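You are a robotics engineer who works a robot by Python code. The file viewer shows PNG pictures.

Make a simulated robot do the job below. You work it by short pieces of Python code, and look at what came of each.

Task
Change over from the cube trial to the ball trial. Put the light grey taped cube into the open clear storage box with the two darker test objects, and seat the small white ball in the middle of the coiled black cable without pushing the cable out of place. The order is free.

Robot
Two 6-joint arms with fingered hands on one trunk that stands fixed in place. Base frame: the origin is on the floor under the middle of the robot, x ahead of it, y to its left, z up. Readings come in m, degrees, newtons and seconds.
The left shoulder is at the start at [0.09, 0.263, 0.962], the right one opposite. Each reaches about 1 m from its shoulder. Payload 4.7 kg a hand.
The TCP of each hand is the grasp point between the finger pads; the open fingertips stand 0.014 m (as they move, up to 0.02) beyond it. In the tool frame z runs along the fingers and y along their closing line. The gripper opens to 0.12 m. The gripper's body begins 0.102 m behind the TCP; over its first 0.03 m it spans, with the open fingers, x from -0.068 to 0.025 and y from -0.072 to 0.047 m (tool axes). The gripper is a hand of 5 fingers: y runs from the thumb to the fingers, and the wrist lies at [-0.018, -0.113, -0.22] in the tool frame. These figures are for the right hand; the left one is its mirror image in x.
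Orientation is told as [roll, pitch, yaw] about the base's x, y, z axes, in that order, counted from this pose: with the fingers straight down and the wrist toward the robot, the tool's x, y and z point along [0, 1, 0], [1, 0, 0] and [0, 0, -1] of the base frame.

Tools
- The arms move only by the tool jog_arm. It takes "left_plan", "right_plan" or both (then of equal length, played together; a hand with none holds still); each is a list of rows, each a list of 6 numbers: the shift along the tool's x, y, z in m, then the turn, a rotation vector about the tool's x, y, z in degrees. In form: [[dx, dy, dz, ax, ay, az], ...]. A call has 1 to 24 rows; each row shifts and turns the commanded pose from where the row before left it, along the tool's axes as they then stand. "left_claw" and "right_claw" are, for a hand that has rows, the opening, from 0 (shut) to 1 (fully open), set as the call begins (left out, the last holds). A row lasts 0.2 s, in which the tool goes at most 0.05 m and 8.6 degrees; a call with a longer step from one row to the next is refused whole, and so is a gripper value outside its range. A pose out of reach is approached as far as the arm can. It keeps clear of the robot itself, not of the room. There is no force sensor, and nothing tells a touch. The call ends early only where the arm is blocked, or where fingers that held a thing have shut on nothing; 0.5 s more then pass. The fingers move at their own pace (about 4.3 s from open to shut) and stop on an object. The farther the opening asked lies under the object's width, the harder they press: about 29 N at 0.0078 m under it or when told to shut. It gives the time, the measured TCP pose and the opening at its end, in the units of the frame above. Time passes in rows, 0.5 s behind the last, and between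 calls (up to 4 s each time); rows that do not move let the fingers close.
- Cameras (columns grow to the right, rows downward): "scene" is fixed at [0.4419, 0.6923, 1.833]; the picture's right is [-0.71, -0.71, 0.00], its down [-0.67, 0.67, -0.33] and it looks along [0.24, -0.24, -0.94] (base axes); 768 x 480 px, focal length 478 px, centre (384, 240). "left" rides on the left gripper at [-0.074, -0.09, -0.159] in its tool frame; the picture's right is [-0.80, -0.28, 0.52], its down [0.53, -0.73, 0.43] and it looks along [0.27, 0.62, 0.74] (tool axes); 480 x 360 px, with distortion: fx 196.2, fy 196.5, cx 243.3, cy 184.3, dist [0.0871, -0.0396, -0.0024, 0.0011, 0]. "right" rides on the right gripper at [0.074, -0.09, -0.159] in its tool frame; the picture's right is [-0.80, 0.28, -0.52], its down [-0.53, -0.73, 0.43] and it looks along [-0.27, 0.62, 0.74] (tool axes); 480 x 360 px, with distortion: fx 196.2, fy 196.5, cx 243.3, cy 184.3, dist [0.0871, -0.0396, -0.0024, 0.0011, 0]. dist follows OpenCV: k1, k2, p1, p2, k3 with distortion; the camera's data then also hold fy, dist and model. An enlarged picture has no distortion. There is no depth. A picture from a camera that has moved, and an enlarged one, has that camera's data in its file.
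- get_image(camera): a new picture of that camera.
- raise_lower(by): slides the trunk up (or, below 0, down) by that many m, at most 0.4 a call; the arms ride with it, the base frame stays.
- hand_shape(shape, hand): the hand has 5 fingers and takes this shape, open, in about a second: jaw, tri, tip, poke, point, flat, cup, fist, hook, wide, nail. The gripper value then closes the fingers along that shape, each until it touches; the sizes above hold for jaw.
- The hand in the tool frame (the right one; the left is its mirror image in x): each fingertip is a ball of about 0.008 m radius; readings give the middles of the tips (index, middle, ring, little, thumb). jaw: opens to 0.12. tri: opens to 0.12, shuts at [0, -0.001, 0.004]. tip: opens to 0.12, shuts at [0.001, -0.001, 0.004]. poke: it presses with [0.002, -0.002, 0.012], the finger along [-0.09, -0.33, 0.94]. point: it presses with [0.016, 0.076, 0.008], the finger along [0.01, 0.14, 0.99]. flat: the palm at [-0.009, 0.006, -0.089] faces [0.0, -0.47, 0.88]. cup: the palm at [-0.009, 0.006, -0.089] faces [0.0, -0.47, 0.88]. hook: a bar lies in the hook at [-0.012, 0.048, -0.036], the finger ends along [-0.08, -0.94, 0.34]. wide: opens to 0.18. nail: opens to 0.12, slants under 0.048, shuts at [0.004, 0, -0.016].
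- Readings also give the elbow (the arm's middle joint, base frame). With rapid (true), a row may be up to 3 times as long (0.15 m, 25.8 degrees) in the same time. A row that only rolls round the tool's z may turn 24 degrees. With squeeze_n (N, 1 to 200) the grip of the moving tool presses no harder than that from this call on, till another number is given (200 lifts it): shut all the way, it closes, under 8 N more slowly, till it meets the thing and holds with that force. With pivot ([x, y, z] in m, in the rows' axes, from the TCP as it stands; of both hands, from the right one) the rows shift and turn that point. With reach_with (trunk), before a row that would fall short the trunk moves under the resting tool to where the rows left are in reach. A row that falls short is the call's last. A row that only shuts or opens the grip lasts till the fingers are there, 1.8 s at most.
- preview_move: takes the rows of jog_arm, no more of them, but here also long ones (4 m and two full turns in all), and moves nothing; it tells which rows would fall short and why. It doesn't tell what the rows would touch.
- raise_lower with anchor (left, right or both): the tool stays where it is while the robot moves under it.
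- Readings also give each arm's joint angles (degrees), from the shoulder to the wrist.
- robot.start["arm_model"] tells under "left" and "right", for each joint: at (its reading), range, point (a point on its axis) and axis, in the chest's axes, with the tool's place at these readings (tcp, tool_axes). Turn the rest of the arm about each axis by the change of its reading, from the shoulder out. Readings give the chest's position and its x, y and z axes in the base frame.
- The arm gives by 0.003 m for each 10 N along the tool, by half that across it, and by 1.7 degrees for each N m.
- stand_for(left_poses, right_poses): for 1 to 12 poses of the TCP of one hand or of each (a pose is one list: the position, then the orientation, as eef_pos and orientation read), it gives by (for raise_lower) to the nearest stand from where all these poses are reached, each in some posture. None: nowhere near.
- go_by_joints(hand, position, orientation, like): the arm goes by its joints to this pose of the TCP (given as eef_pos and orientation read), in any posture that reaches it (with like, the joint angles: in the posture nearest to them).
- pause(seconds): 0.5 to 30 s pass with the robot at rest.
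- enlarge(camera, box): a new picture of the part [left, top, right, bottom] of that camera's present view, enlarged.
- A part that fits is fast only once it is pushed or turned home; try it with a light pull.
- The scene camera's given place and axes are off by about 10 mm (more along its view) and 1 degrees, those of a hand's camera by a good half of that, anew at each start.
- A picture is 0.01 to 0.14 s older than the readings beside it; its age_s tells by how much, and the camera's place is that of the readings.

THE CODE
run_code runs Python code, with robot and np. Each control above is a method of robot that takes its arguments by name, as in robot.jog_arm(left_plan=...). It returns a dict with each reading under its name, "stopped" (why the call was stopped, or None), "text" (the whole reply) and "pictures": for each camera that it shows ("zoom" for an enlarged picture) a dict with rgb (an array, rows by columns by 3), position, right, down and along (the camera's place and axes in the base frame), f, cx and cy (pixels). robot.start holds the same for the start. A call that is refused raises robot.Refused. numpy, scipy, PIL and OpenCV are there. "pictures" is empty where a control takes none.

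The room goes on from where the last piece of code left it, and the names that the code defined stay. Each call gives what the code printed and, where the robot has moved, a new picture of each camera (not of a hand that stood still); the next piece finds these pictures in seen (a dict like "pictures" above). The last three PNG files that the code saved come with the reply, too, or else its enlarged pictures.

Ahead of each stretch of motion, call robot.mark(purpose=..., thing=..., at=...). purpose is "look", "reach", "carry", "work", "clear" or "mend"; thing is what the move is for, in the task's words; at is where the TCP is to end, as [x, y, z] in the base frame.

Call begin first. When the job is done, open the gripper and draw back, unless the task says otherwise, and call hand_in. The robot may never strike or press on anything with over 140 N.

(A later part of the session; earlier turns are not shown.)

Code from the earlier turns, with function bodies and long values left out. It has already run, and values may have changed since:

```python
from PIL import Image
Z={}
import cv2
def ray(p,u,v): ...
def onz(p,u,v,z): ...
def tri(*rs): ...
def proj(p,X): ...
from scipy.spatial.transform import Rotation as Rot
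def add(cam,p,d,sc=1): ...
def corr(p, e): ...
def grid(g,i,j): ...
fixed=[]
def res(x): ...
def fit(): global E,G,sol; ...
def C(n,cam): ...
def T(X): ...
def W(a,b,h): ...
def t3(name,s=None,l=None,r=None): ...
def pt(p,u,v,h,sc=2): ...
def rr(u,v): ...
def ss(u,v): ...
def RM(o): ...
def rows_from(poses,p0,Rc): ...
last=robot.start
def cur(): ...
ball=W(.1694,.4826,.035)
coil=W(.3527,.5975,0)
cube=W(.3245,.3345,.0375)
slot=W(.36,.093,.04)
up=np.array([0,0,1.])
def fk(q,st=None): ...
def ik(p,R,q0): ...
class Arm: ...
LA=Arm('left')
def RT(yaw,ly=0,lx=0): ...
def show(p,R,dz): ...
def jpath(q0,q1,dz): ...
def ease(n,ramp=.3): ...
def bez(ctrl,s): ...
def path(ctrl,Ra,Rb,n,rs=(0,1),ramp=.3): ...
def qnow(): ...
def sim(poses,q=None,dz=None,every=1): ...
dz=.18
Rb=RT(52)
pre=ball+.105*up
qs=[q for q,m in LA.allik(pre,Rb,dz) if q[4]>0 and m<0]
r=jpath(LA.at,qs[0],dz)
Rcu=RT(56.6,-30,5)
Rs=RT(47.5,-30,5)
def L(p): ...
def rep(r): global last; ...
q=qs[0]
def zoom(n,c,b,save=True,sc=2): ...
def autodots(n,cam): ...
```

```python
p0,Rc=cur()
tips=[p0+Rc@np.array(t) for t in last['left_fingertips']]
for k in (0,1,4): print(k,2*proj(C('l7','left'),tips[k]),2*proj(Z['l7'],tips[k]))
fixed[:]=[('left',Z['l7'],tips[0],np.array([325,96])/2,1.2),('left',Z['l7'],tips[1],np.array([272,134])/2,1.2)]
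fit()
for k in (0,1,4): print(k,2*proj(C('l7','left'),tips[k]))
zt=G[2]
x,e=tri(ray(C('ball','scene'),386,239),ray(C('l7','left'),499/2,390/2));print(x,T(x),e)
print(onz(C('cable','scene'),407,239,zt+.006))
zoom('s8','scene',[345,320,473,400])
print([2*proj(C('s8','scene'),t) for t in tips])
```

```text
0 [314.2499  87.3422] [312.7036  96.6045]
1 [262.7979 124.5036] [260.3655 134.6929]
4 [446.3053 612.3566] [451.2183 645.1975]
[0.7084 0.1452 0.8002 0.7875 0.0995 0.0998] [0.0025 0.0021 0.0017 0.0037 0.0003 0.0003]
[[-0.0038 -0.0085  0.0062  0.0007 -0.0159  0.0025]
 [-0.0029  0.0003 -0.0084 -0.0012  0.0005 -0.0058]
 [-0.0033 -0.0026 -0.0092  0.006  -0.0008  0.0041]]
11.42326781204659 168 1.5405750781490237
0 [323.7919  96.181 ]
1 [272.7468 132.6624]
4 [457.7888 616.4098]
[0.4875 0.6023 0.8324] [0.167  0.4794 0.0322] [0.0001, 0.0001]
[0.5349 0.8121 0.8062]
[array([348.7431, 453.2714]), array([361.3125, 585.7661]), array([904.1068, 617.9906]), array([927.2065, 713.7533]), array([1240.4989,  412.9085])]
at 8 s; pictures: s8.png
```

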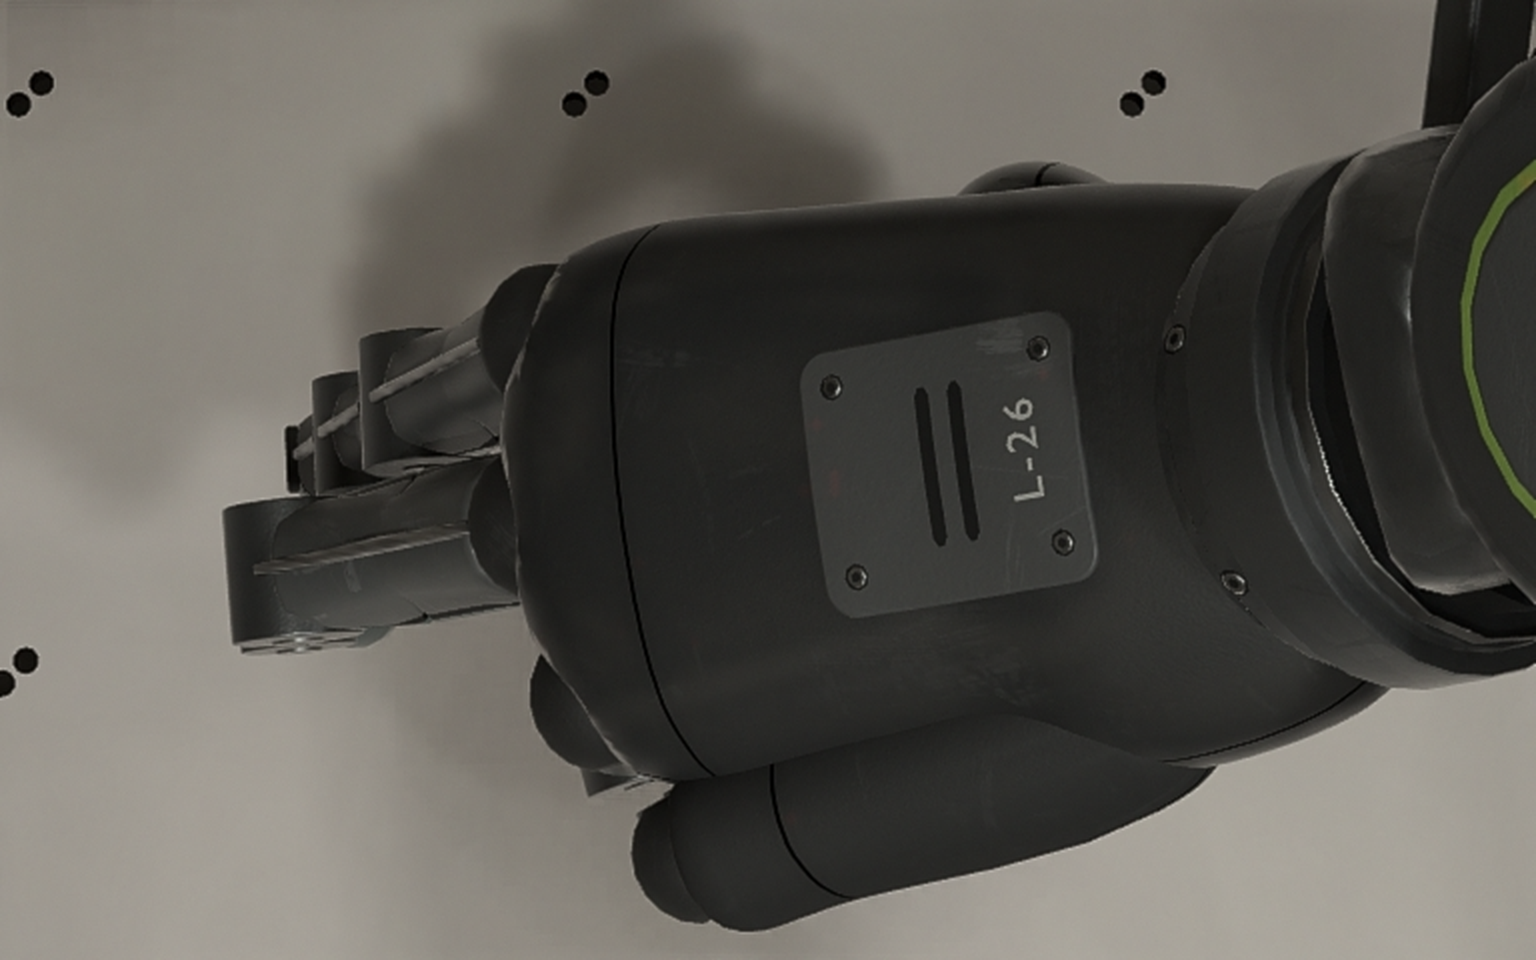

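```python
ball=np.array([.4875,.6023,.834])
def go(poses,claw=None,**kw):
    rows=rows_from(poses,*cur())
    if claw is not None: kw['left_claw']=claw
    r=robot.jog_arm(left_plan=rows,**kw);rep(r);return r
g=ball+.005*up
robot.mark(purpose='reach',thing='small white ball',at=L(g))
p0,Rc=cur()
go(path([p0,g+.04*up,g],Rc,Rb,6),claw=.76)
zoom('l8','left',[170,130,350,320]);
```

```text
{'stopped': None, 'time': 10.0, 'left_eef_pos': [0.486, 0.6016, 0.8368], 'left_orientation': [-0.3, 0.0, 52.2], 'left_finger_gap': 0.0914, 'left_fingertips': [[-0.0106, 0.0545, 0.005], [0.0099, 0.0534, 0.0043], [0.0301, -0.0092, -0.0658], [0.0429, -0.0098, -0.0734], [0.0009, -0.055, 0.0032]], 'left_joint angles': [2.6, 72.2, 0.0, 124.3, -140.9, 96.9, -100.1], 'chest position': [0.0045, 0.0046, 1.1299]}
at 10 s; pictures: scene, left, l8.png
```

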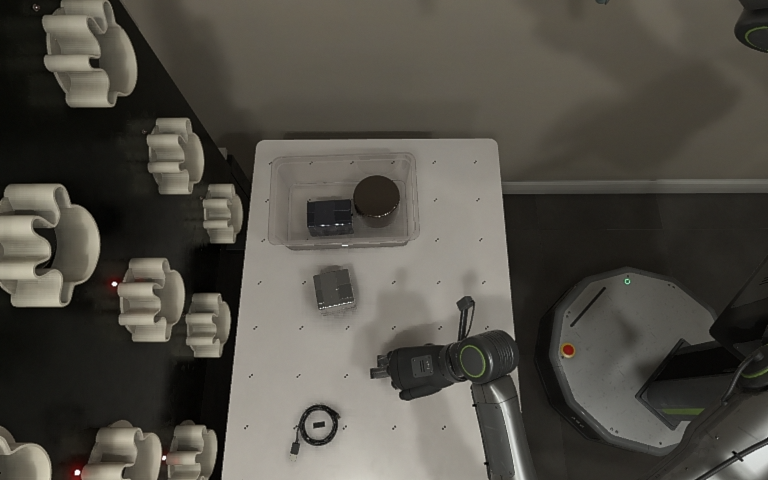

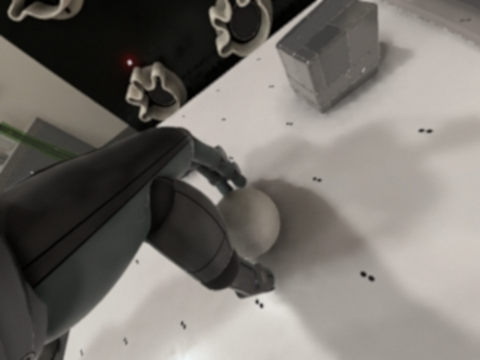

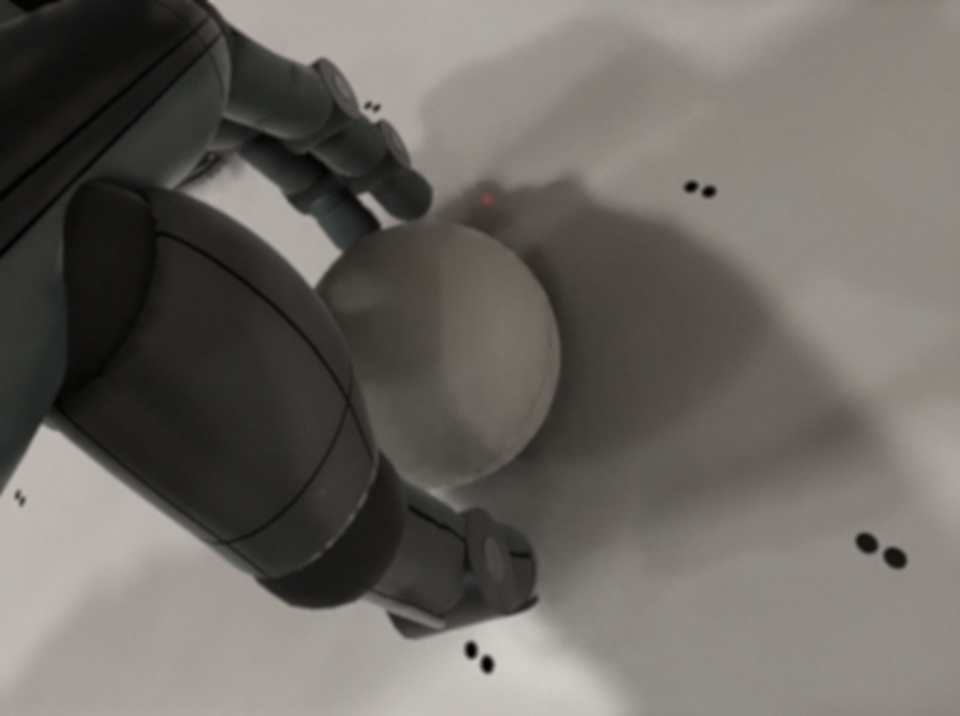

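```python
def sphere(p,pts,r=.0348,sc=2):
    D=np.array([ray(p,u/sc,v/sc)[1] for u,v in pts]);n=np.linalg.lstsq(D,np.ones(len(D)),rcond=None)[0]
    c=1/np.linalg.norm(n);return p['position']+n*c*r/np.sqrt(1-c*c),n*c
d=autodots('l8','left');print({k:np.round(np.array(v)-proj(C('l8','left'),grid(G,*k)),1).tolist() for k,v in d.items()});add('left',Z['l8'],d);fit();zt=G[2]
c,dd=sphere(C('l8','left'),[(318,288),(350,250),(430,220),(500,245),(545,295),(561,355),(540,425),(500,468),(432,489)])
p0,Rc=cur();print(c,Rc.T@(c-p0))
x,e=tri(ray(C('ball','scene'),386,239),(C('l8','left')['position'],dd));print(x,e,Rc.T@(x-p0))
```

```text
{(1, 4): [-1.0, 1.2]}
[0.7076 0.1459 0.8004 0.7868 0.0993 0.0996] [0.0024 0.002  0.0017 0.0036 0.0003 0.0003]
[[-0.0038 -0.0081  0.0075  0.0006 -0.0157  0.0032]
 [-0.0027 -0.     -0.0081 -0.0021 -0.0002 -0.0047]
 [-0.0044 -0.0022 -0.0093  0.0057 -0.0005  0.0045]]
12.469244089001265 170 1.546893288841232
[0.4875 0.6031 0.8341] [-0.0003  0.0021  0.0027]
[0.4874 0.6026 0.8347] [0.0001, 0.0001] [-0.0005  0.0017  0.0021]
at 10 s; pictures: none, as the robot has not moved
```

```python
rep(robot.jog_arm(left_plan=[[0]*6],left_claw=0,squeeze_n=10))
zoom('l9','left',[170,130,350,320]);
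```

```text
{'stopped': None, 'time': 12.2, 'left_eef_pos': [0.4861, 0.6018, 0.8369], 'left_orientation': [-0.5, 0.0, 52.3], 'left_finger_gap': 0.0624, 'left_fingertips': [[-0.0097, 0.0392, 0.0052], [0.0094, 0.0393, 0.0044], [0.0284, -0.0077, -0.0729], [0.0423, -0.0097, -0.0795], [0.0, -0.0437, 0.0029]], 'left_joint angles': [2.5, 72.3, 0.0, 124.3, -140.9, 96.8, -100.0], 'chest position': [0.0046, 0.0046, 1.1299]}
at 12 s; pictures: scene, left, l9.png
```

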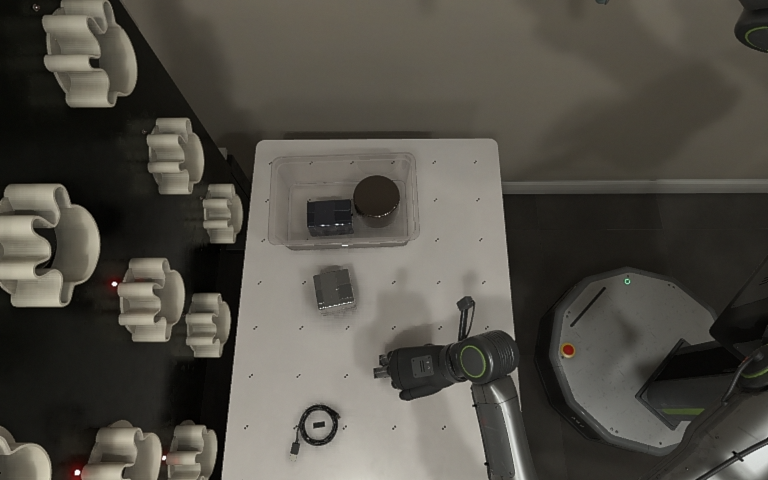

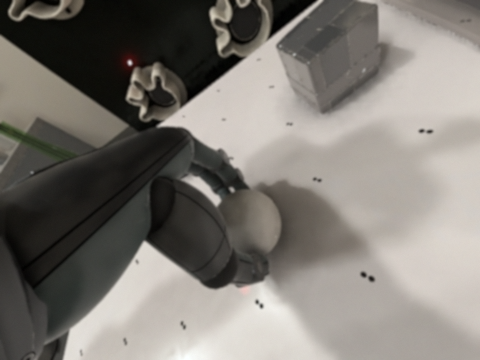

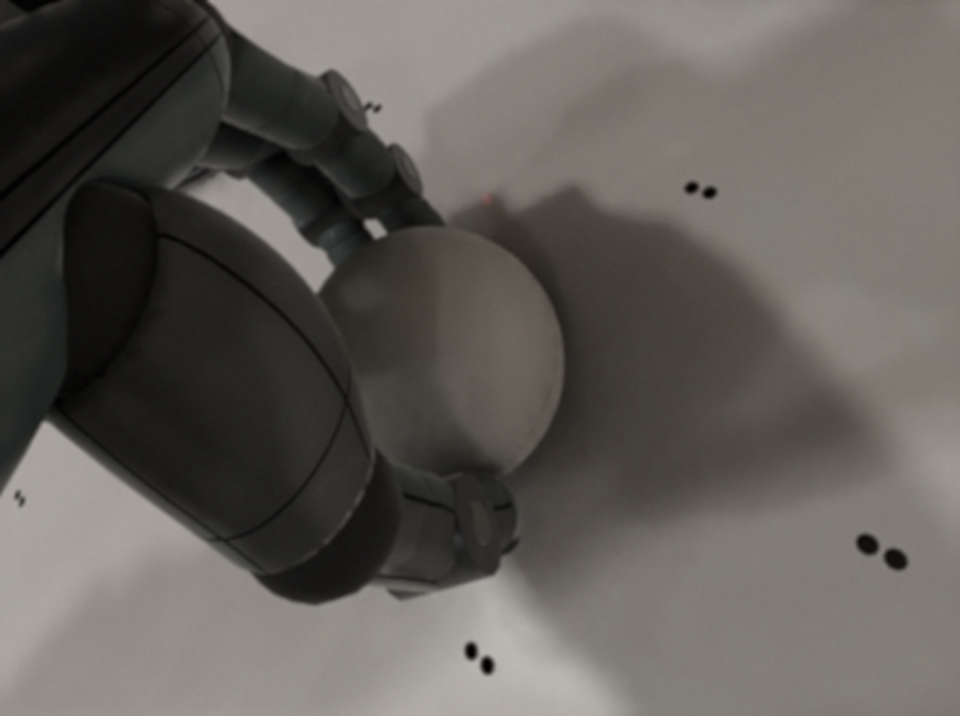

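```python
coil=onz(C('cable','scene'),407,239,zt+.006);print(coil)
Rk=RT(40)
off=np.array([0,-.001,.0025])
tk=np.array([coil[0],coil[1],.8345])-Rk@off
robot.mark(purpose='carry',thing='small white ball',at=L(tk))
p0,Rc=cur()
hi=tk+.06*up
ps=path([p0,p0+.1*up,hi+.04*up,hi],Rc,Rk,12)
go(ps)
zoom('l10','left',[180,150,360,330]);
```

```text
[0.5348 0.8118 0.8064]
{'stopped': None, 'time': 15.1, 'left_eef_pos': [0.5362, 0.8137, 0.8988], 'left_orientation': [0.4, 0.5, 40.0], 'left_finger_gap': 0.0624, 'left_fingertips': [[-0.0097, 0.0392, 0.0052], [0.0103, 0.0378, 0.0049], [0.0296, -0.0049, -0.0782], [0.0442, -0.0076, -0.084], [0.0, -0.0437, 0.0029]], 'left_joint angles': [3.9, 86.7, 0.0, 84.4, -116.9, 64.0, -139.9], 'chest position': [0.0054, 0.0039, 1.1304]}
at 15 s; pictures: scene, left, l10.png
```

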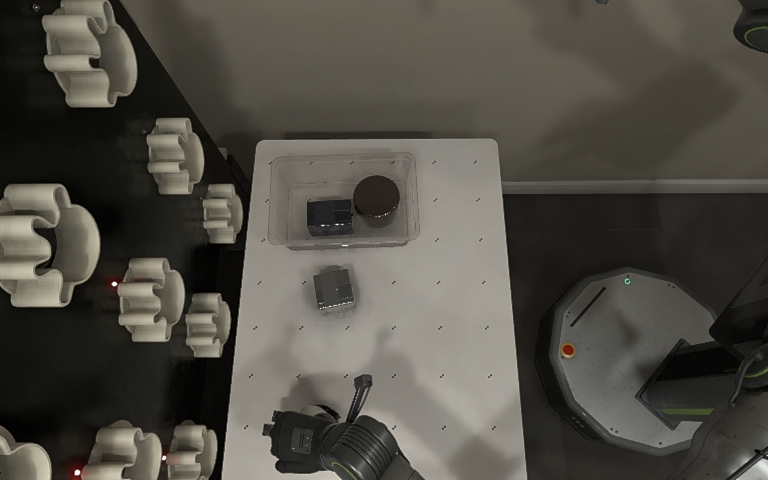

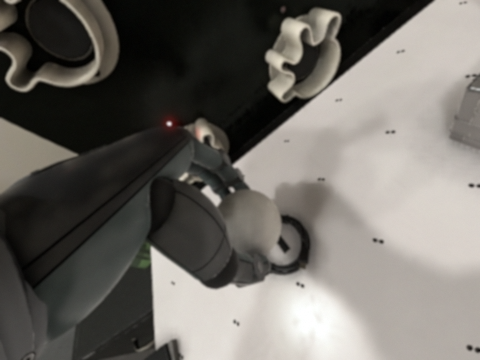

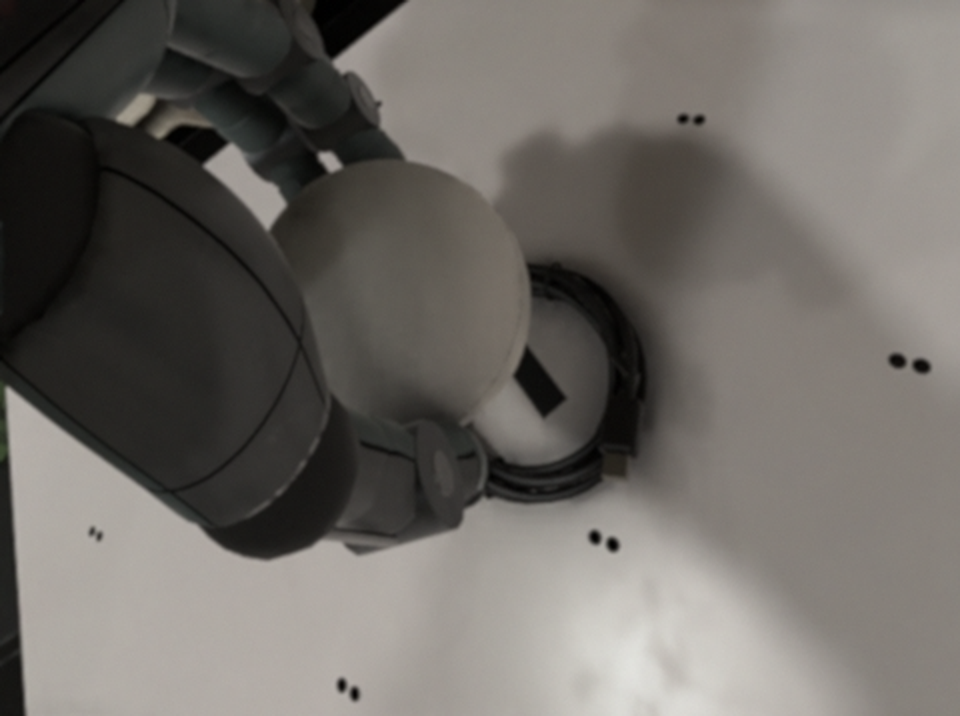

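```python
zoom('l11','left',[260,90,480,300],save=False)
for n in('l10','l11'):
    d=autodots(n,'left');print({k:np.round(np.array(v)-proj(C(n,'left'),grid(G,*k)),1).tolist() for k,v in d.items()});add('left',Z[n],d)
fit();zt=G[2]
l=C('l10','left');s_=C('cable','scene')
c,dd=sphere(l,[(272,228),(310,183),(390,159),(460,180),(505,225),(530,300),(518,365),(480,410)])
p0,Rc=cur();off=Rc.T@(c-p0);print('ball',c,off)
for n,a,b in [('tape1',(442.5,217),(566,398)),('tape2',(445.5,251),(544,418)),('plug1',(542,191),(627,476)),('plug2',(530,209),(602,474)),('plugbody',(529,173),(637,455)),('tie',(330,147),(557,265))]:
    x,e=tri(ray(s_,*a),ray(l,b[0]/2,b[1]/2));print(n,x,T(x),e)
coil=onz(s_,407,239,zt+.006);print('coil',coil)
im=cv2.resize(Z['l10']['rgb'],None,fx=2,fy=2,interpolation=cv2.INTER_CUBIC)
for r_ in(.0275,.039):
    for t in np.linspace(0,6.28,50):
        u=2*proj(l,coil+r_*np.array([np.cos(t),np.sin(t),0]));cv2.circle(im,(int(u[0]),int(u[1])),1,(255,0,0),-1)
Image.fromarray(im).save('a.png')
```

```text
{(3, 5): [-1.4, -1.5], (4, 8): [-0.6, -1.0]}
{(3, 4): [-1.8, -1.0], (3, 5): [-1.2, -1.4], (4, 4): [-1.0, -0.2], (5, 4): [-0.5, 0.1], (5, 5): [-0.4, -0.2]}
[0.7078 0.1439 0.8002 0.7856 0.0997 0.0999] [0.0008 0.0008 0.001  0.0011 0.0001 0.0001]
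[[-0.0038 -0.0092  0.0048  0.0006 -0.0153  0.0043]
 [-0.0028  0.0002 -0.0092 -0.0008  0.0011 -0.0046]
 [-0.0023 -0.0019 -0.0099  0.005  -0.0002  0.0054]]
13.552410001681148 184 1.6480285723655907
ball [0.5375 0.813  0.8964] [-0.0013  0.0006  0.0024]
tape1 [0.5323 0.7993 0.8032] [0.3393 0.5875 0.0031] [0.0001, 0.0001]
tape2 [0.5242 0.8061 0.8005] [0.3384 0.5981 0.0003] [0.0004, 0.0004]
plug1 [0.5141 0.7683 0.8257] [0.3046 0.5785 0.0255] [0.0009, 0.0009]
plug2 [0.5126 0.7748 0.8267] [0.3081 0.5841 0.0265] [0.0008, 0.0008]
plugbody [0.5208 0.7676 0.8236] [0.3088 0.5732 0.0234] [0.0004, 0.0004]
tie [0.5746 0.8108 0.8087] [0.3773 0.5657 0.0085] [0.0003, 0.0003]
coil [0.5353 0.812  0.8062]
at 15 s; pictures: a.png
```

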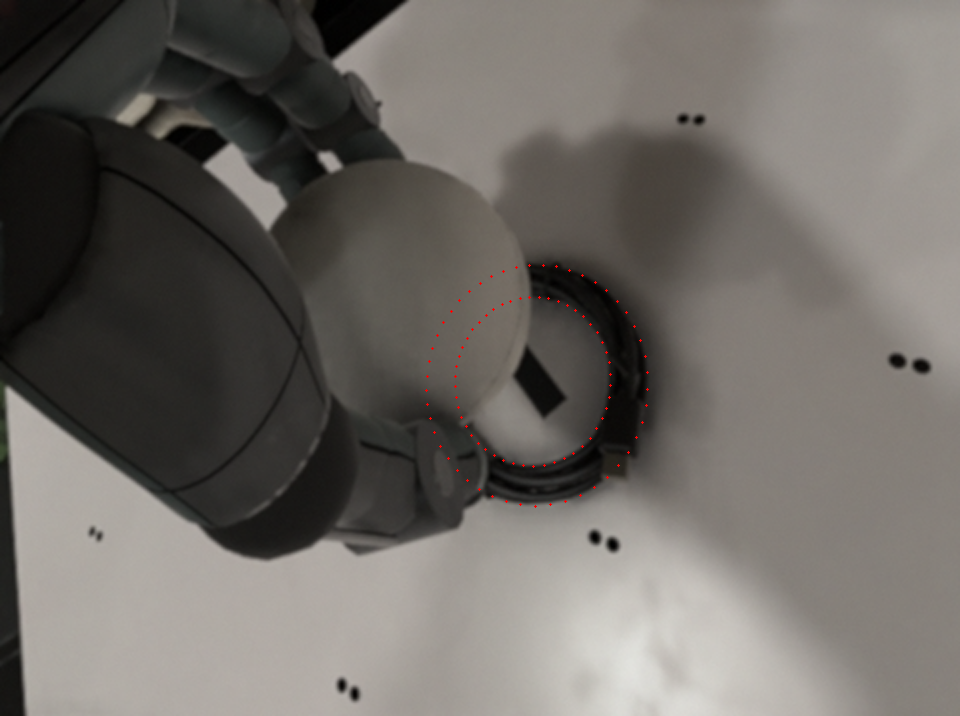

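```python
Rk=RT(34)
tk=np.array([coil[0]+.0002,coil[1]+.0005,.8362])-Rk@off
robot.mark(purpose='carry',thing='small white ball',at=L(tk))
p0,Rc=cur()
ps=path([p0,tk+.035*up,tk+.006*up],Rc,Rk,5)+[(tk+.003*up,Rk),(tk,Rk)]
sim(ps,every=3);print(tk)
go(ps)
zoom('l12','left',[180,150,360,330]);
```

```text
0 [0.5358 0.8136 0.8939] [   5.   85.   83. -118.   65. -142.] err 0.0000 m -0.072 lim 30 elbow [0.12 0.69 1.09]
3 [0.5343 0.8133 0.8495] [   3.   81.   81. -118.   59. -148.] err 0.0000 m -0.080 lim 24 elbow [0.11 0.69 1.07]
6 [0.5343 0.8133 0.8386] [   3.   80.   81. -118.   58. -149.] err 0.0000 m -0.081 lim 23 elbow [0.11 0.69 1.06]
[0.5343 0.8133 0.8386]
{'stopped': 'stopped in row 7 (left hand): the held thing left the tool; the commanded pose is now the measured one', 'time': 17.1, 'left_eef_pos': [0.5345, 0.8143, 0.8384], 'left_orientation': [0.2, -0.5, 34.2], 'left_finger_gap': 0.0439, 'left_fingertips': [[-0.0103, 0.0303, 0.0034], [0.0103, 0.0286, 0.0045], [0.0284, -0.0065, -0.0763], [0.0435, -0.0079, -0.0824], [-0.0021, -0.0261, 0.0015]], 'left_joint angles': [1.0, 81.6, 0.0, 82.9, -118.4, 57.2, -146.6], 'chest position': [0.0053, 0.0038, 1.1304]}
at 17 s; pictures: scene, left, l12.png
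```

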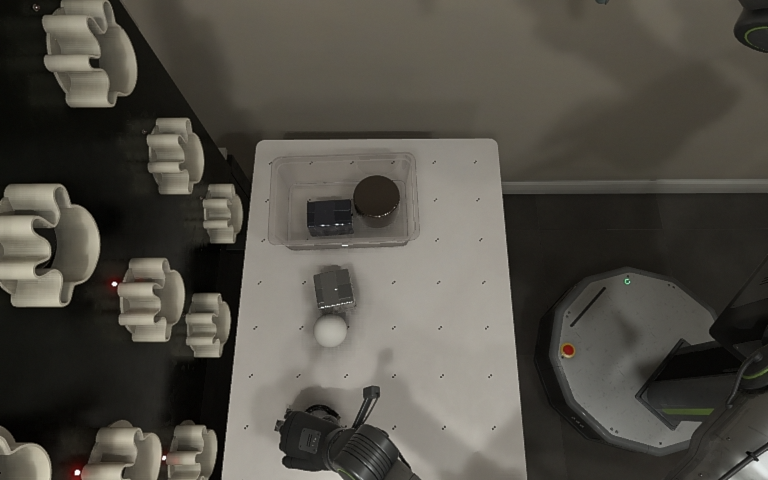

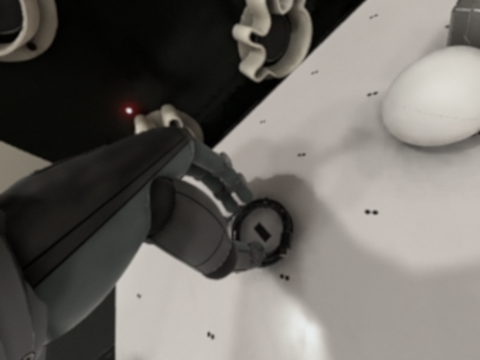

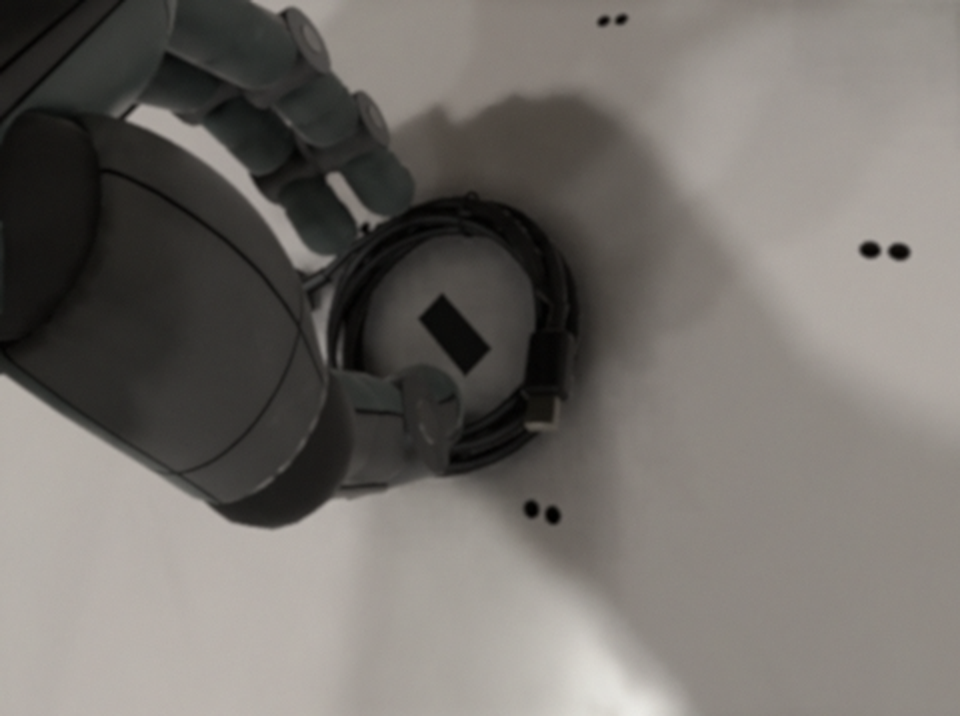

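```python
r=robot.get_image(camera='scene');print(r['text']);Image.fromarray(r['pictures']['scene']['rgb']).save('a.png')
zoom('s13','scene',[260,255,420,375]);
```

```text
taken
at 21 s; pictures: a.png, s13.png
```

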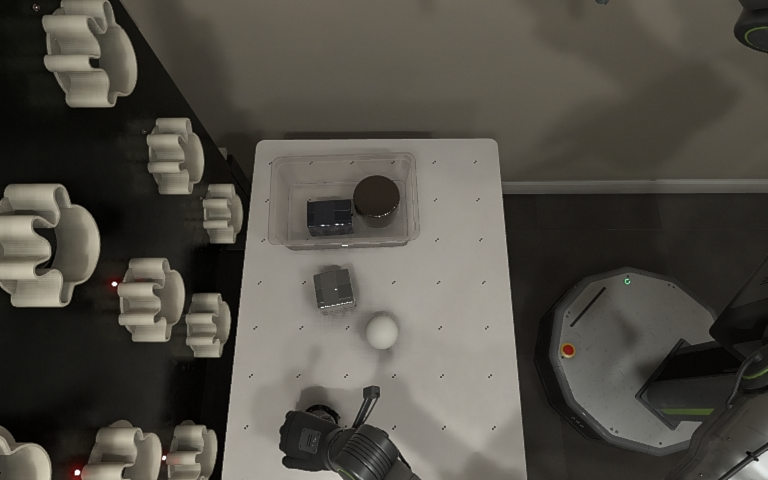

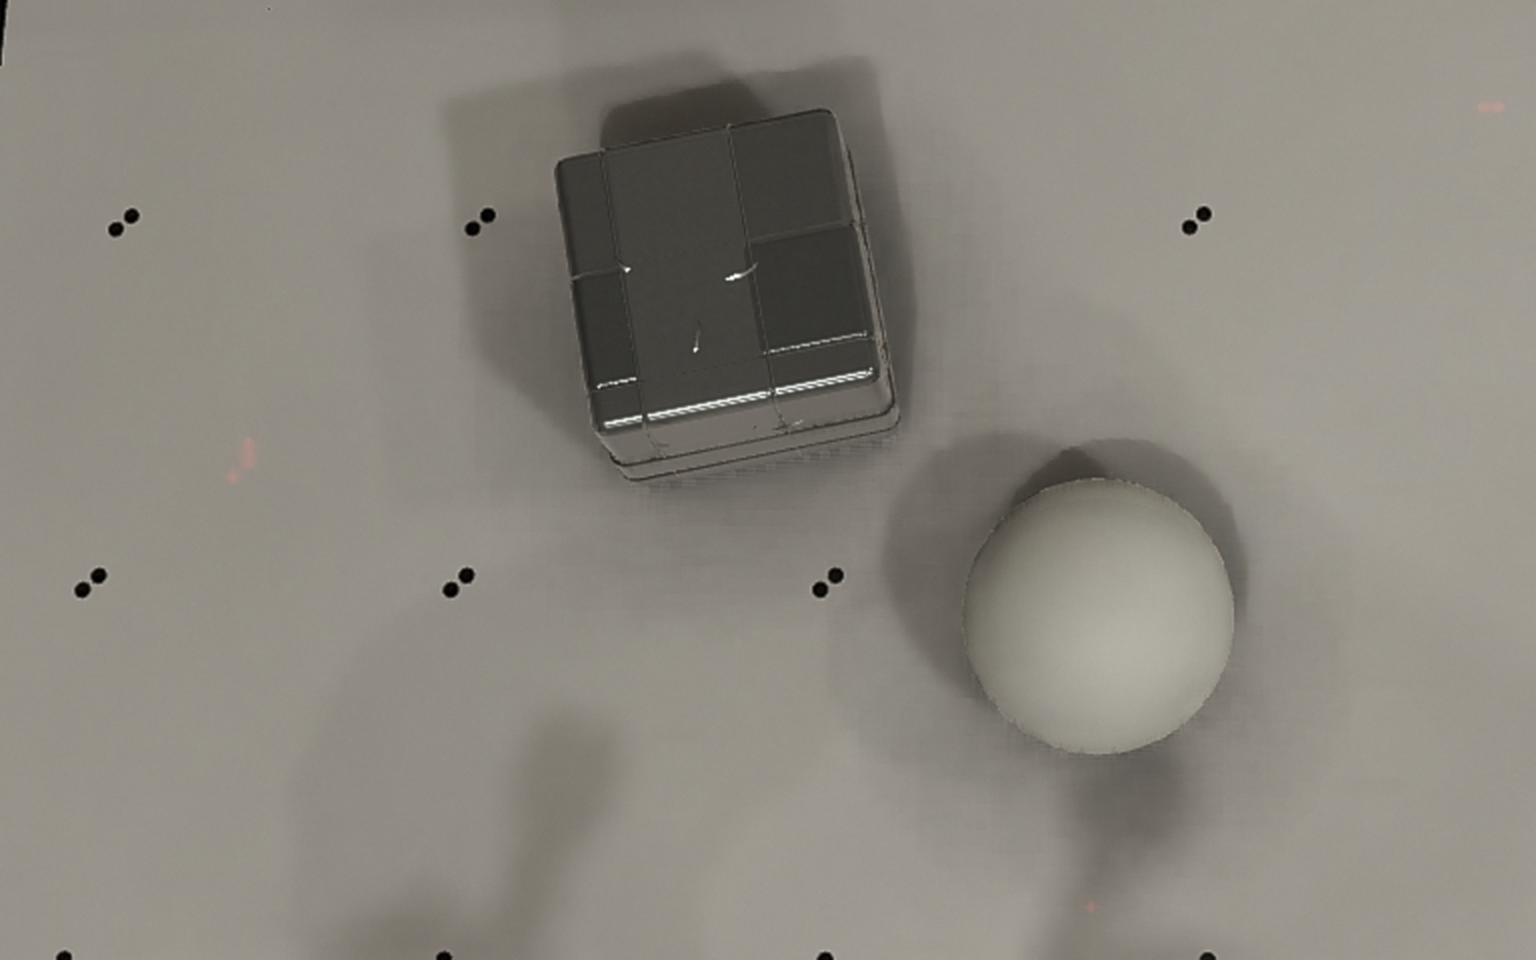

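```python
prev=r['pictures']['scene']
tm=cv2.cvtColor(prev['rgb'],cv2.COLOR_RGB2GRAY)[310:352,361:403]
def findball():
    p=robot.get_image(camera='scene')['pictures']['scene']
    m=cv2.matchTemplate(cv2.cvtColor(p['rgb'],cv2.COLOR_RGB2GRAY)[200:,240:560],tm,cv2.TM_CCOEFF_NORMED);_,s,_,l_=cv2.minMaxLoc(m)
    return onz(corr(p,E[0]),l_[0]+240+21,l_[1]+200+21,zt+.035),s
b0=onz(C('s13','scene'),1099/2,616/2,zt+.0348)
b1_,s=findball();print(b0,T(b0),b1_,T(b1_),s)
if np.linalg.norm(b1_-b0)>.04 and s>.6:
    v=(b1_-b0)/4
    robot.mark(purpose='mend',thing='small white ball',at=L(b1_+3*v))
    p0,Rc=cur();t=b1_+3*v+.08*up
    go(path([p0,p0+.1*up,t],Rc,RT(55),12),claw=1)
    ba,_=findball();robot.pause(seconds=.5);bb,_=findball();v=(bb-ba)*2;print(ba,bb)
    if np.linalg.norm(v)>.008:
        p0,Rc=cur();t=bb+v*1.6+.003*up
        go(path([p0,t+.08*up,t],Rc,Rc,4),claw=.8)
        rep(robot.jog_arm(left_plan=[[0]*6],left_claw=.52,squeeze_n=8))
else:
    zoom('s14','scene',[260,255,420,375],save=False)
    print('diff',np.abs(cv2.blur(Z['s14']['rgb'].astype(float)-Z['s13']['rgb'],(5,5))).max())
    zoom('l13','left',[215,185,315,280]);zoom('cube2','scene',[294,250,374,330],sc=1)
```

```text
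[0.5743 0.5958 0.835 ] [0.2251 0.4139 0.0348] [0.5748 0.5934 0.8352] [0.2238 0.4119 0.035 ] 0.99903404712677
diff 1.68
at 21 s; pictures: l13.png, cube2.png
```

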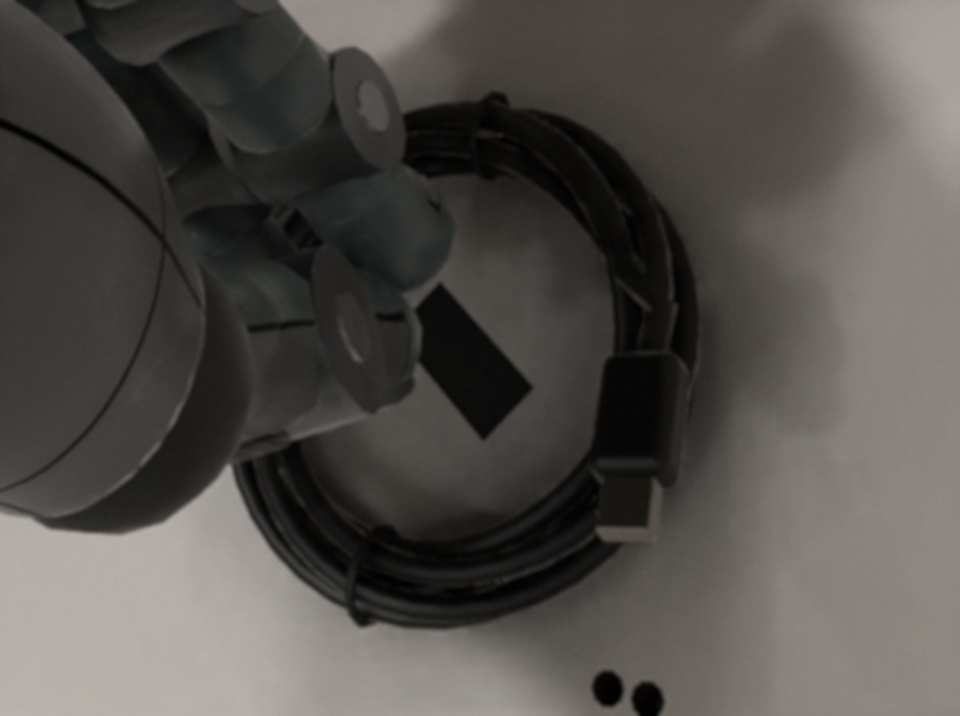

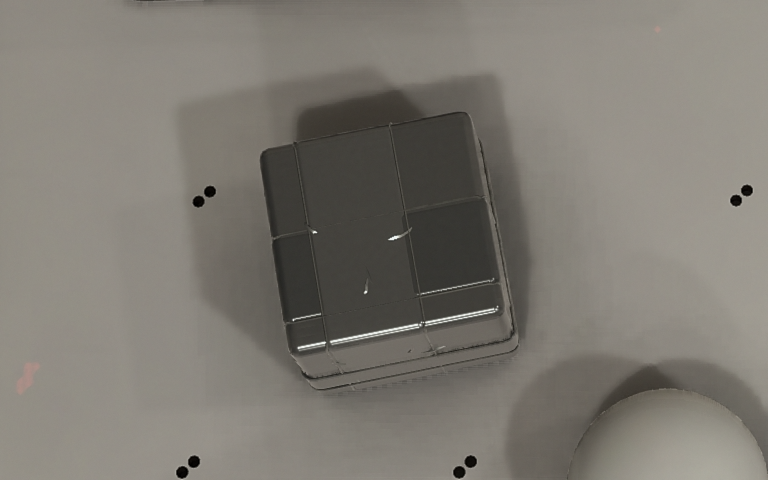

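```python
l2=C('l13','left')
for n,a,b in [('tape1',(442.5,217),(533,387)),('tape2',(445.5,251),(484,440)),('tape3',(371.5,227),(440,282)),('plug1',(542,191),(657,540)),('plug2',(530,209),(598,540)),('plugbody',(492,147),(675,354)),('plugbody2',(474,171),(608,356)),('tie out',(330,147),(495,95)),('tie in',(354,177),(484,176)),('tie2 out',(480,338),(360,622)),('tie2 in',(457,307),(383,529)),('hole',(568.5,249),(647,698))]:
    x,e=tri(ray(s_,*a),ray(l2,b[0]/2,b[1]/2));print(n,T(x),T(x)-T(coil)+[0,0,.006],e)
im=cv2.resize(np.clip(Z['l13']['rgb']*2.,0,255).astype(np.uint8),None,fx=2,fy=2,interpolation=cv2.INTER_CUBIC)
im2=cv2.resize(np.clip(Z['cable']['rgb']*2.,0,255).astype(np.uint8),None,fx=3,fy=3,interpolation=cv2.INTER_CUBIC)
for h,col in((-.004,(0,255,0)),(.006,(255,0,0))):
  for r_ in(.0285,.038):
    for t in np.linspace(0,6.28,60):
        X=coil+r_*np.array([np.cos(t),np.sin(t),0])+h*up
        u=2*proj(l2,X);cv2.circle(im,(int(u[0]),int(u[1])),2,col,-1)
        u=3*proj(s_,X);cv2.circle(im2,(int(u[0]),int(u[1])),2,col,-1)
Image.fromarray(im).save('a.png');Image.fromarray(im2[250:1200,750:1700]).save('b.png')
```

```text
tape1 [0.3391 0.5881 0.0016] [-0.0113 -0.0063  0.0016] [0.0006, 0.0006]
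tape2 [0.3377 0.5987 0.0013] [-0.0128  0.0043  0.0013] [0.0005, 0.0005]
tape3 [0.363  0.5915 0.0008] [ 0.0126 -0.0029  0.0008] [0.0007, 0.0007]
plug1 [0.3031 0.5797 0.0261] [-0.0473 -0.0147  0.0261] [0.0009, 0.0009]
plug2 [0.3067 0.5852 0.028 ] [-0.0438 -0.0092  0.028 ] [0.001, 0.001]
plugbody [0.3211 0.5659 0.021 ] [-0.0293 -0.0286  0.021 ] [0.0005, 0.0005]
plugbody2 [0.327  0.5733 0.02  ] [-0.0235 -0.0211  0.02  ] [0.0004, 0.0004]
tie out [0.3773 0.566  0.0091] [ 0.0268 -0.0284  0.0091] [0.0005, 0.0005]
tie in [0.3691 0.5754 0.0061] [ 0.0187 -0.019   0.0061] [0.0004, 0.0004]
tie2 out [0.3239 0.6249 0.0108] [-0.0265  0.0304  0.0108] [0.0004, 0.0004]
tie2 in [0.3319 0.6154 0.0115] [-0.0185  0.0209  0.0115] [0.0003, 0.0003]
hole [0.2963 0.5977 0.0023] [-0.0541  0.0033  0.0023] [0.0004, 0.0004]
at 21 s; pictures: a.png, b.png
```

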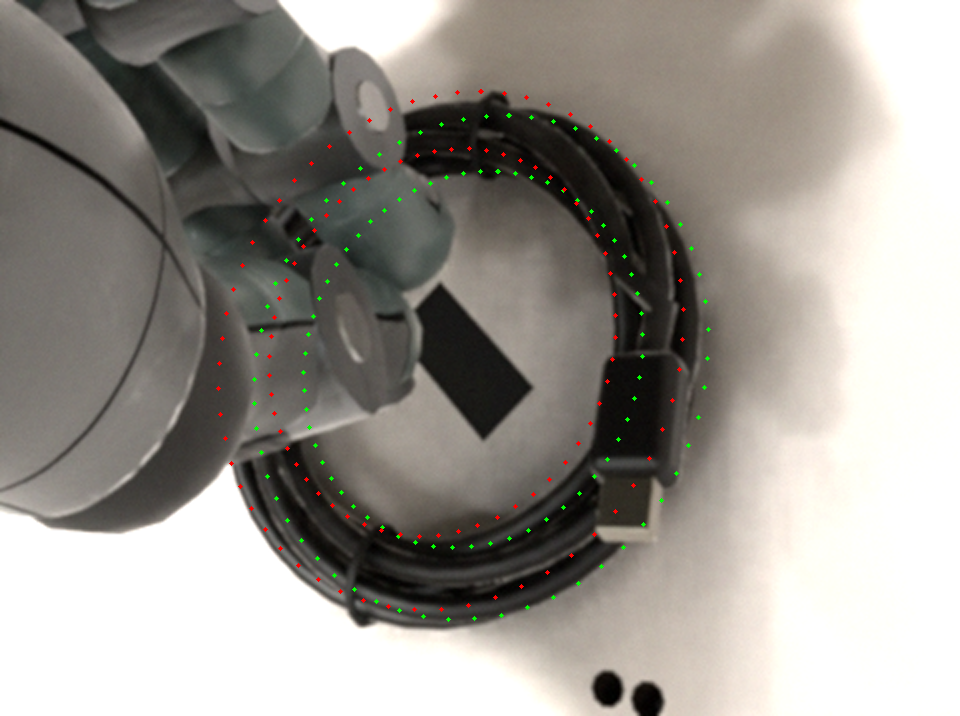

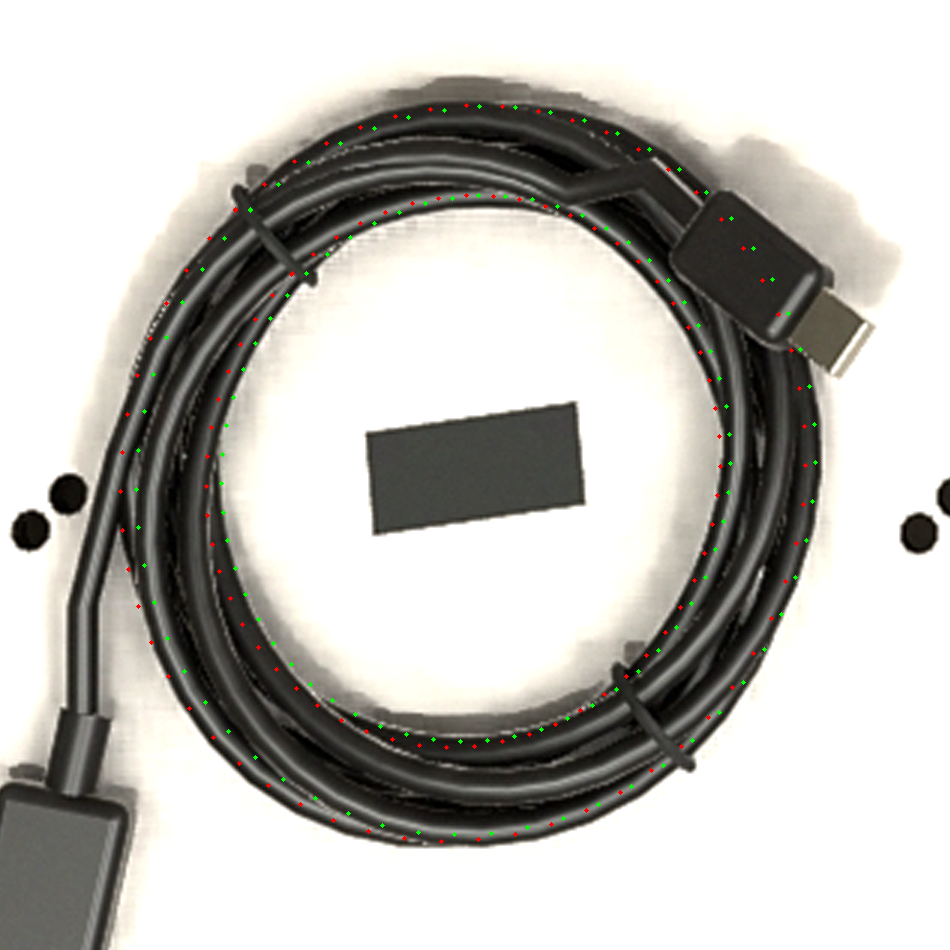

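```python
cmd=cur()
def go(poses,claw=None,**kw):
    global cmd
    rows=rows_from(poses,*cmd)
    if claw is not None: kw['left_claw']=claw
    r=robot.jog_arm(left_plan=rows,**kw);rep(r)
    cmd=poses[-1] if not r['stopped'] else cur()
    print('miss',cur()[0]-poses[-1][0],Rot.from_matrix(poses[-1][1].T@cur()[1]).as_rotvec(degrees=True));return r
ball=b0.copy();Rb=RT(45)
g=ball+.0015*up
p0,Rc=cmd
ps=path([p0,p0+.11*up,g+.12*up,g+.12*up,g+.08*up,g+.05*up,g],Rc,Rb,21,rs=(.1,.8))
sim(ps,every=4)
cl=[]
for k,(p,R) in enumerate(ps):
    hg=min(.094,.027*(.2*k+.3))/2+.009
    cl.append(min(np.linalg.norm(p+R@np.array(t)-ball) for t in([-.01,hg,.005],[.01,hg,.005],[0,-hg,.003]))-.043)
print(np.round(cl,3))
assert min(cl)>.008
robot.mark(purpose='mend',thing='small white ball',at=L(g))
go(ps,claw=.78)
zoom('l14','left',[170,130,350,320]);
```

```text
0 [0.5345 0.8143 0.8403] [   3.   80.   81. -119.   58. -148.] err 0.0000 m -0.081 lim 24 elbow [0.11 0.69 1.06]
4 [0.5375 0.7977 0.8819] [   3.   85.   85. -117.   61. -144.] err 0.0000 m -0.073 lim 28 elbow [0.11 0.69 1.09]
8 [0.5517 0.7199 0.9286] [   9.   85.   98. -122.   75. -129.] err 0.0000 m -0.067 lim 40 elbow [0.13 0.69 1.1 ]
12 [0.5686 0.6269 0.9384] [  20.   73.  109. -133.   97. -120.] err 0.0000 m -0.078 lim 18 elbow [0.19 0.67 1.03]
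16 [0.5743 0.5958 0.867 ] [  18.   62.  112. -145.  100. -120.] err 0.0000 m -0.092 lim 15 elbow [0.2  0.64 0.95]
20 [0.5743 0.5958 0.8365] [  16.   59.  111. -148.   98. -121.] err 0.0000 m -0.097 lim 16 elbow [0.19 0.63 0.93]
[0.174 0.173 0.171 0.166 0.158 0.147 0.132 0.117 0.102 0.09  0.079 0.071
 0.065 0.056 0.041 0.027 0.02  0.015 0.013 0.013 0.013]
{'stopped': None, 'time': 26.1, 'left_eef_pos': [0.5765, 0.5942, 0.837], 'left_orientation': [0.0, 0.0, 45.1], 'left_finger_gap': 0.0916, 'left_fingertips': [[-0.0098, 0.0552, 0.0039], [0.0104, 0.0557, 0.0048], [0.03, -0.0096, -0.0665], [0.0437, -0.0087, -0.0738], [0.0001, -0.0563, 0.0036]], 'left_joint angles': [16.0, 59.3, 0.0, 111.9, -148.0, 99.1, -120.0], 'chest position': [0.0041, 0.0029, 1.1298]}
miss [ 0.0022 -0.0016  0.0005] [ 0.   0.  -0.1]
at 26 s; pictures: scene, left, l14.png
```

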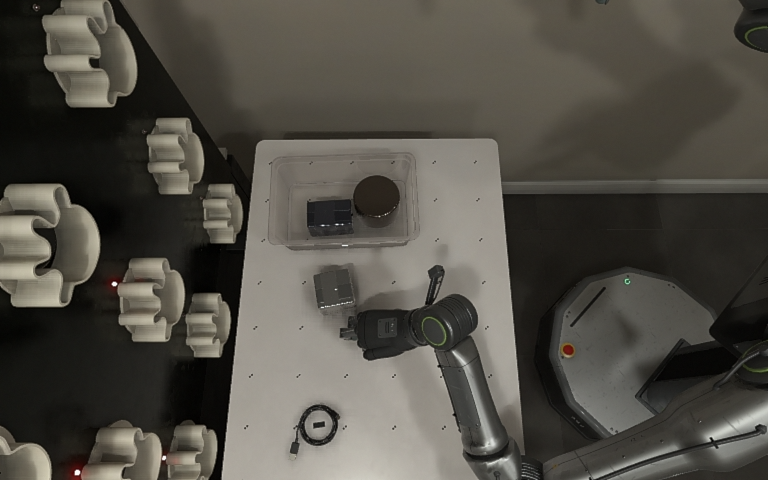

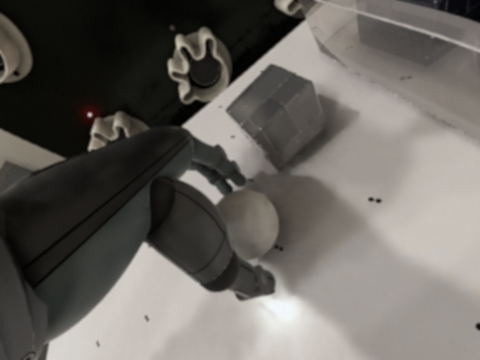

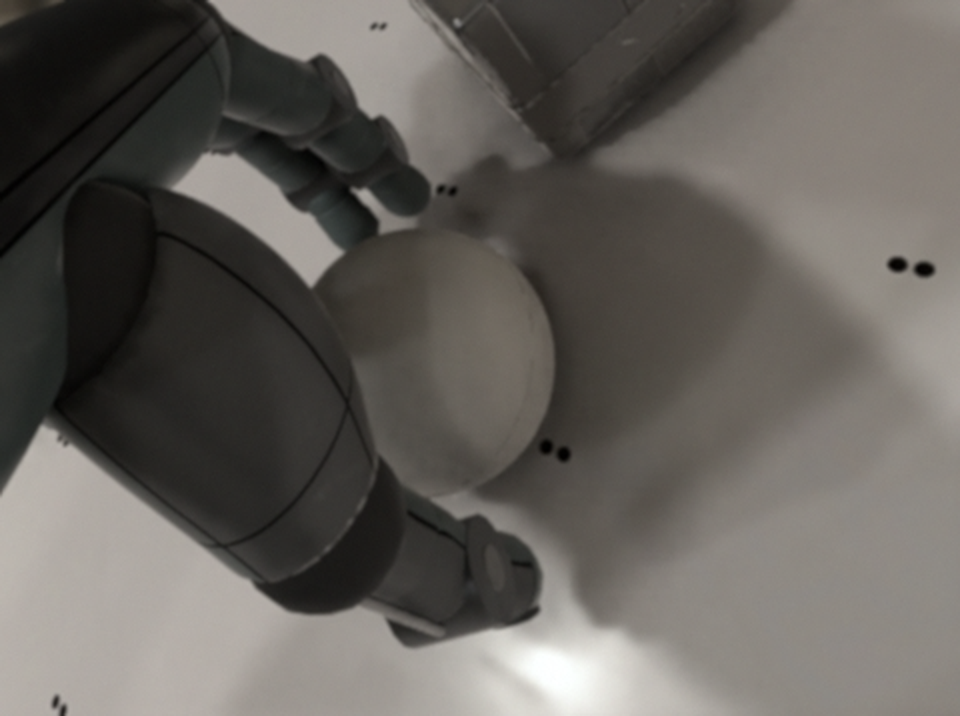

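```python
c,dd=sphere(C('l14','left'),[(313,290),(360,243),(420,228),(490,249),(535,293),(555,362),(535,432),(490,477),(425,497)])
p0,Rc=cur();print(c,Rc.T@(c-p0))
x,e=tri(ray(C('s13','scene'),1099/2,616/2),(C('l14','left')['position'],dd));print(x,e,Rc.T@(x-p0))
zoom('cable2','scene',[275,385,355,465],sc=1);
```

```text
[0.5744 0.5965 0.8351] [0.0032 0.0002 0.0019]
[0.5742 0.5959 0.8361] [0.0001, 0.0001] [ 0.0028 -0.0004  0.0009]
at 26 s; pictures: cable2.png
```

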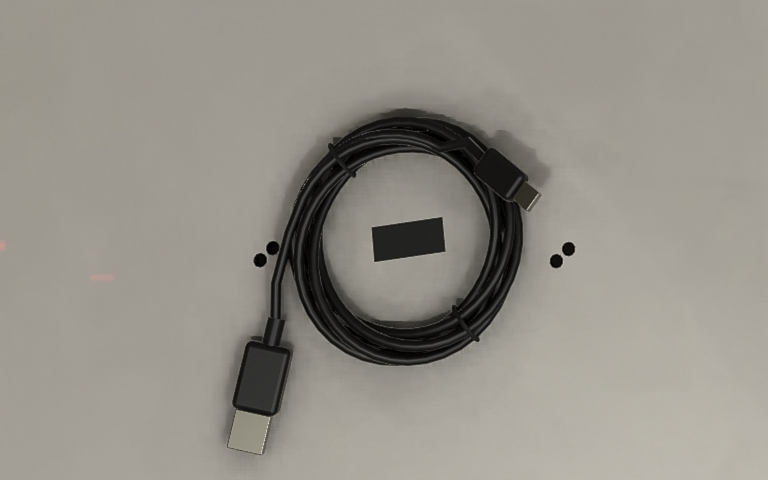

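```python
p0,Rc=cmd
t=p0+Rc@np.array([.0025,0,.0005])
robot.mark(purpose='mend',thing='small white ball',at=L(t))
go([(t,Rc)]*6,claw=0,squeeze_n=3.5)
zoom('l15','left',[170,130,350,320]);
```

```text
{'stopped': None, 'time': 27.8, 'left_eef_pos': [0.5734, 0.5955, 0.8359], 'left_orientation': [0.0, 0.0, 45.1], 'left_finger_gap': 0.0653, 'left_fingertips': [[-0.0094, 0.0402, 0.005], [0.0107, 0.0402, 0.0038], [0.0294, -0.0085, -0.0705], [0.0428, -0.0088, -0.0769], [0.0001, -0.0433, 0.0035]], 'left_joint angles': [15.6, 59.7, 0.0, 112.1, -147.8, 98.7, -119.7], 'chest position': [0.0041, 0.0029, 1.1298]}
miss [ 0.0009 -0.002  -0.0001] [ 0.   0.  -0.1]
at 28 s; pictures: scene, left, l15.png
```

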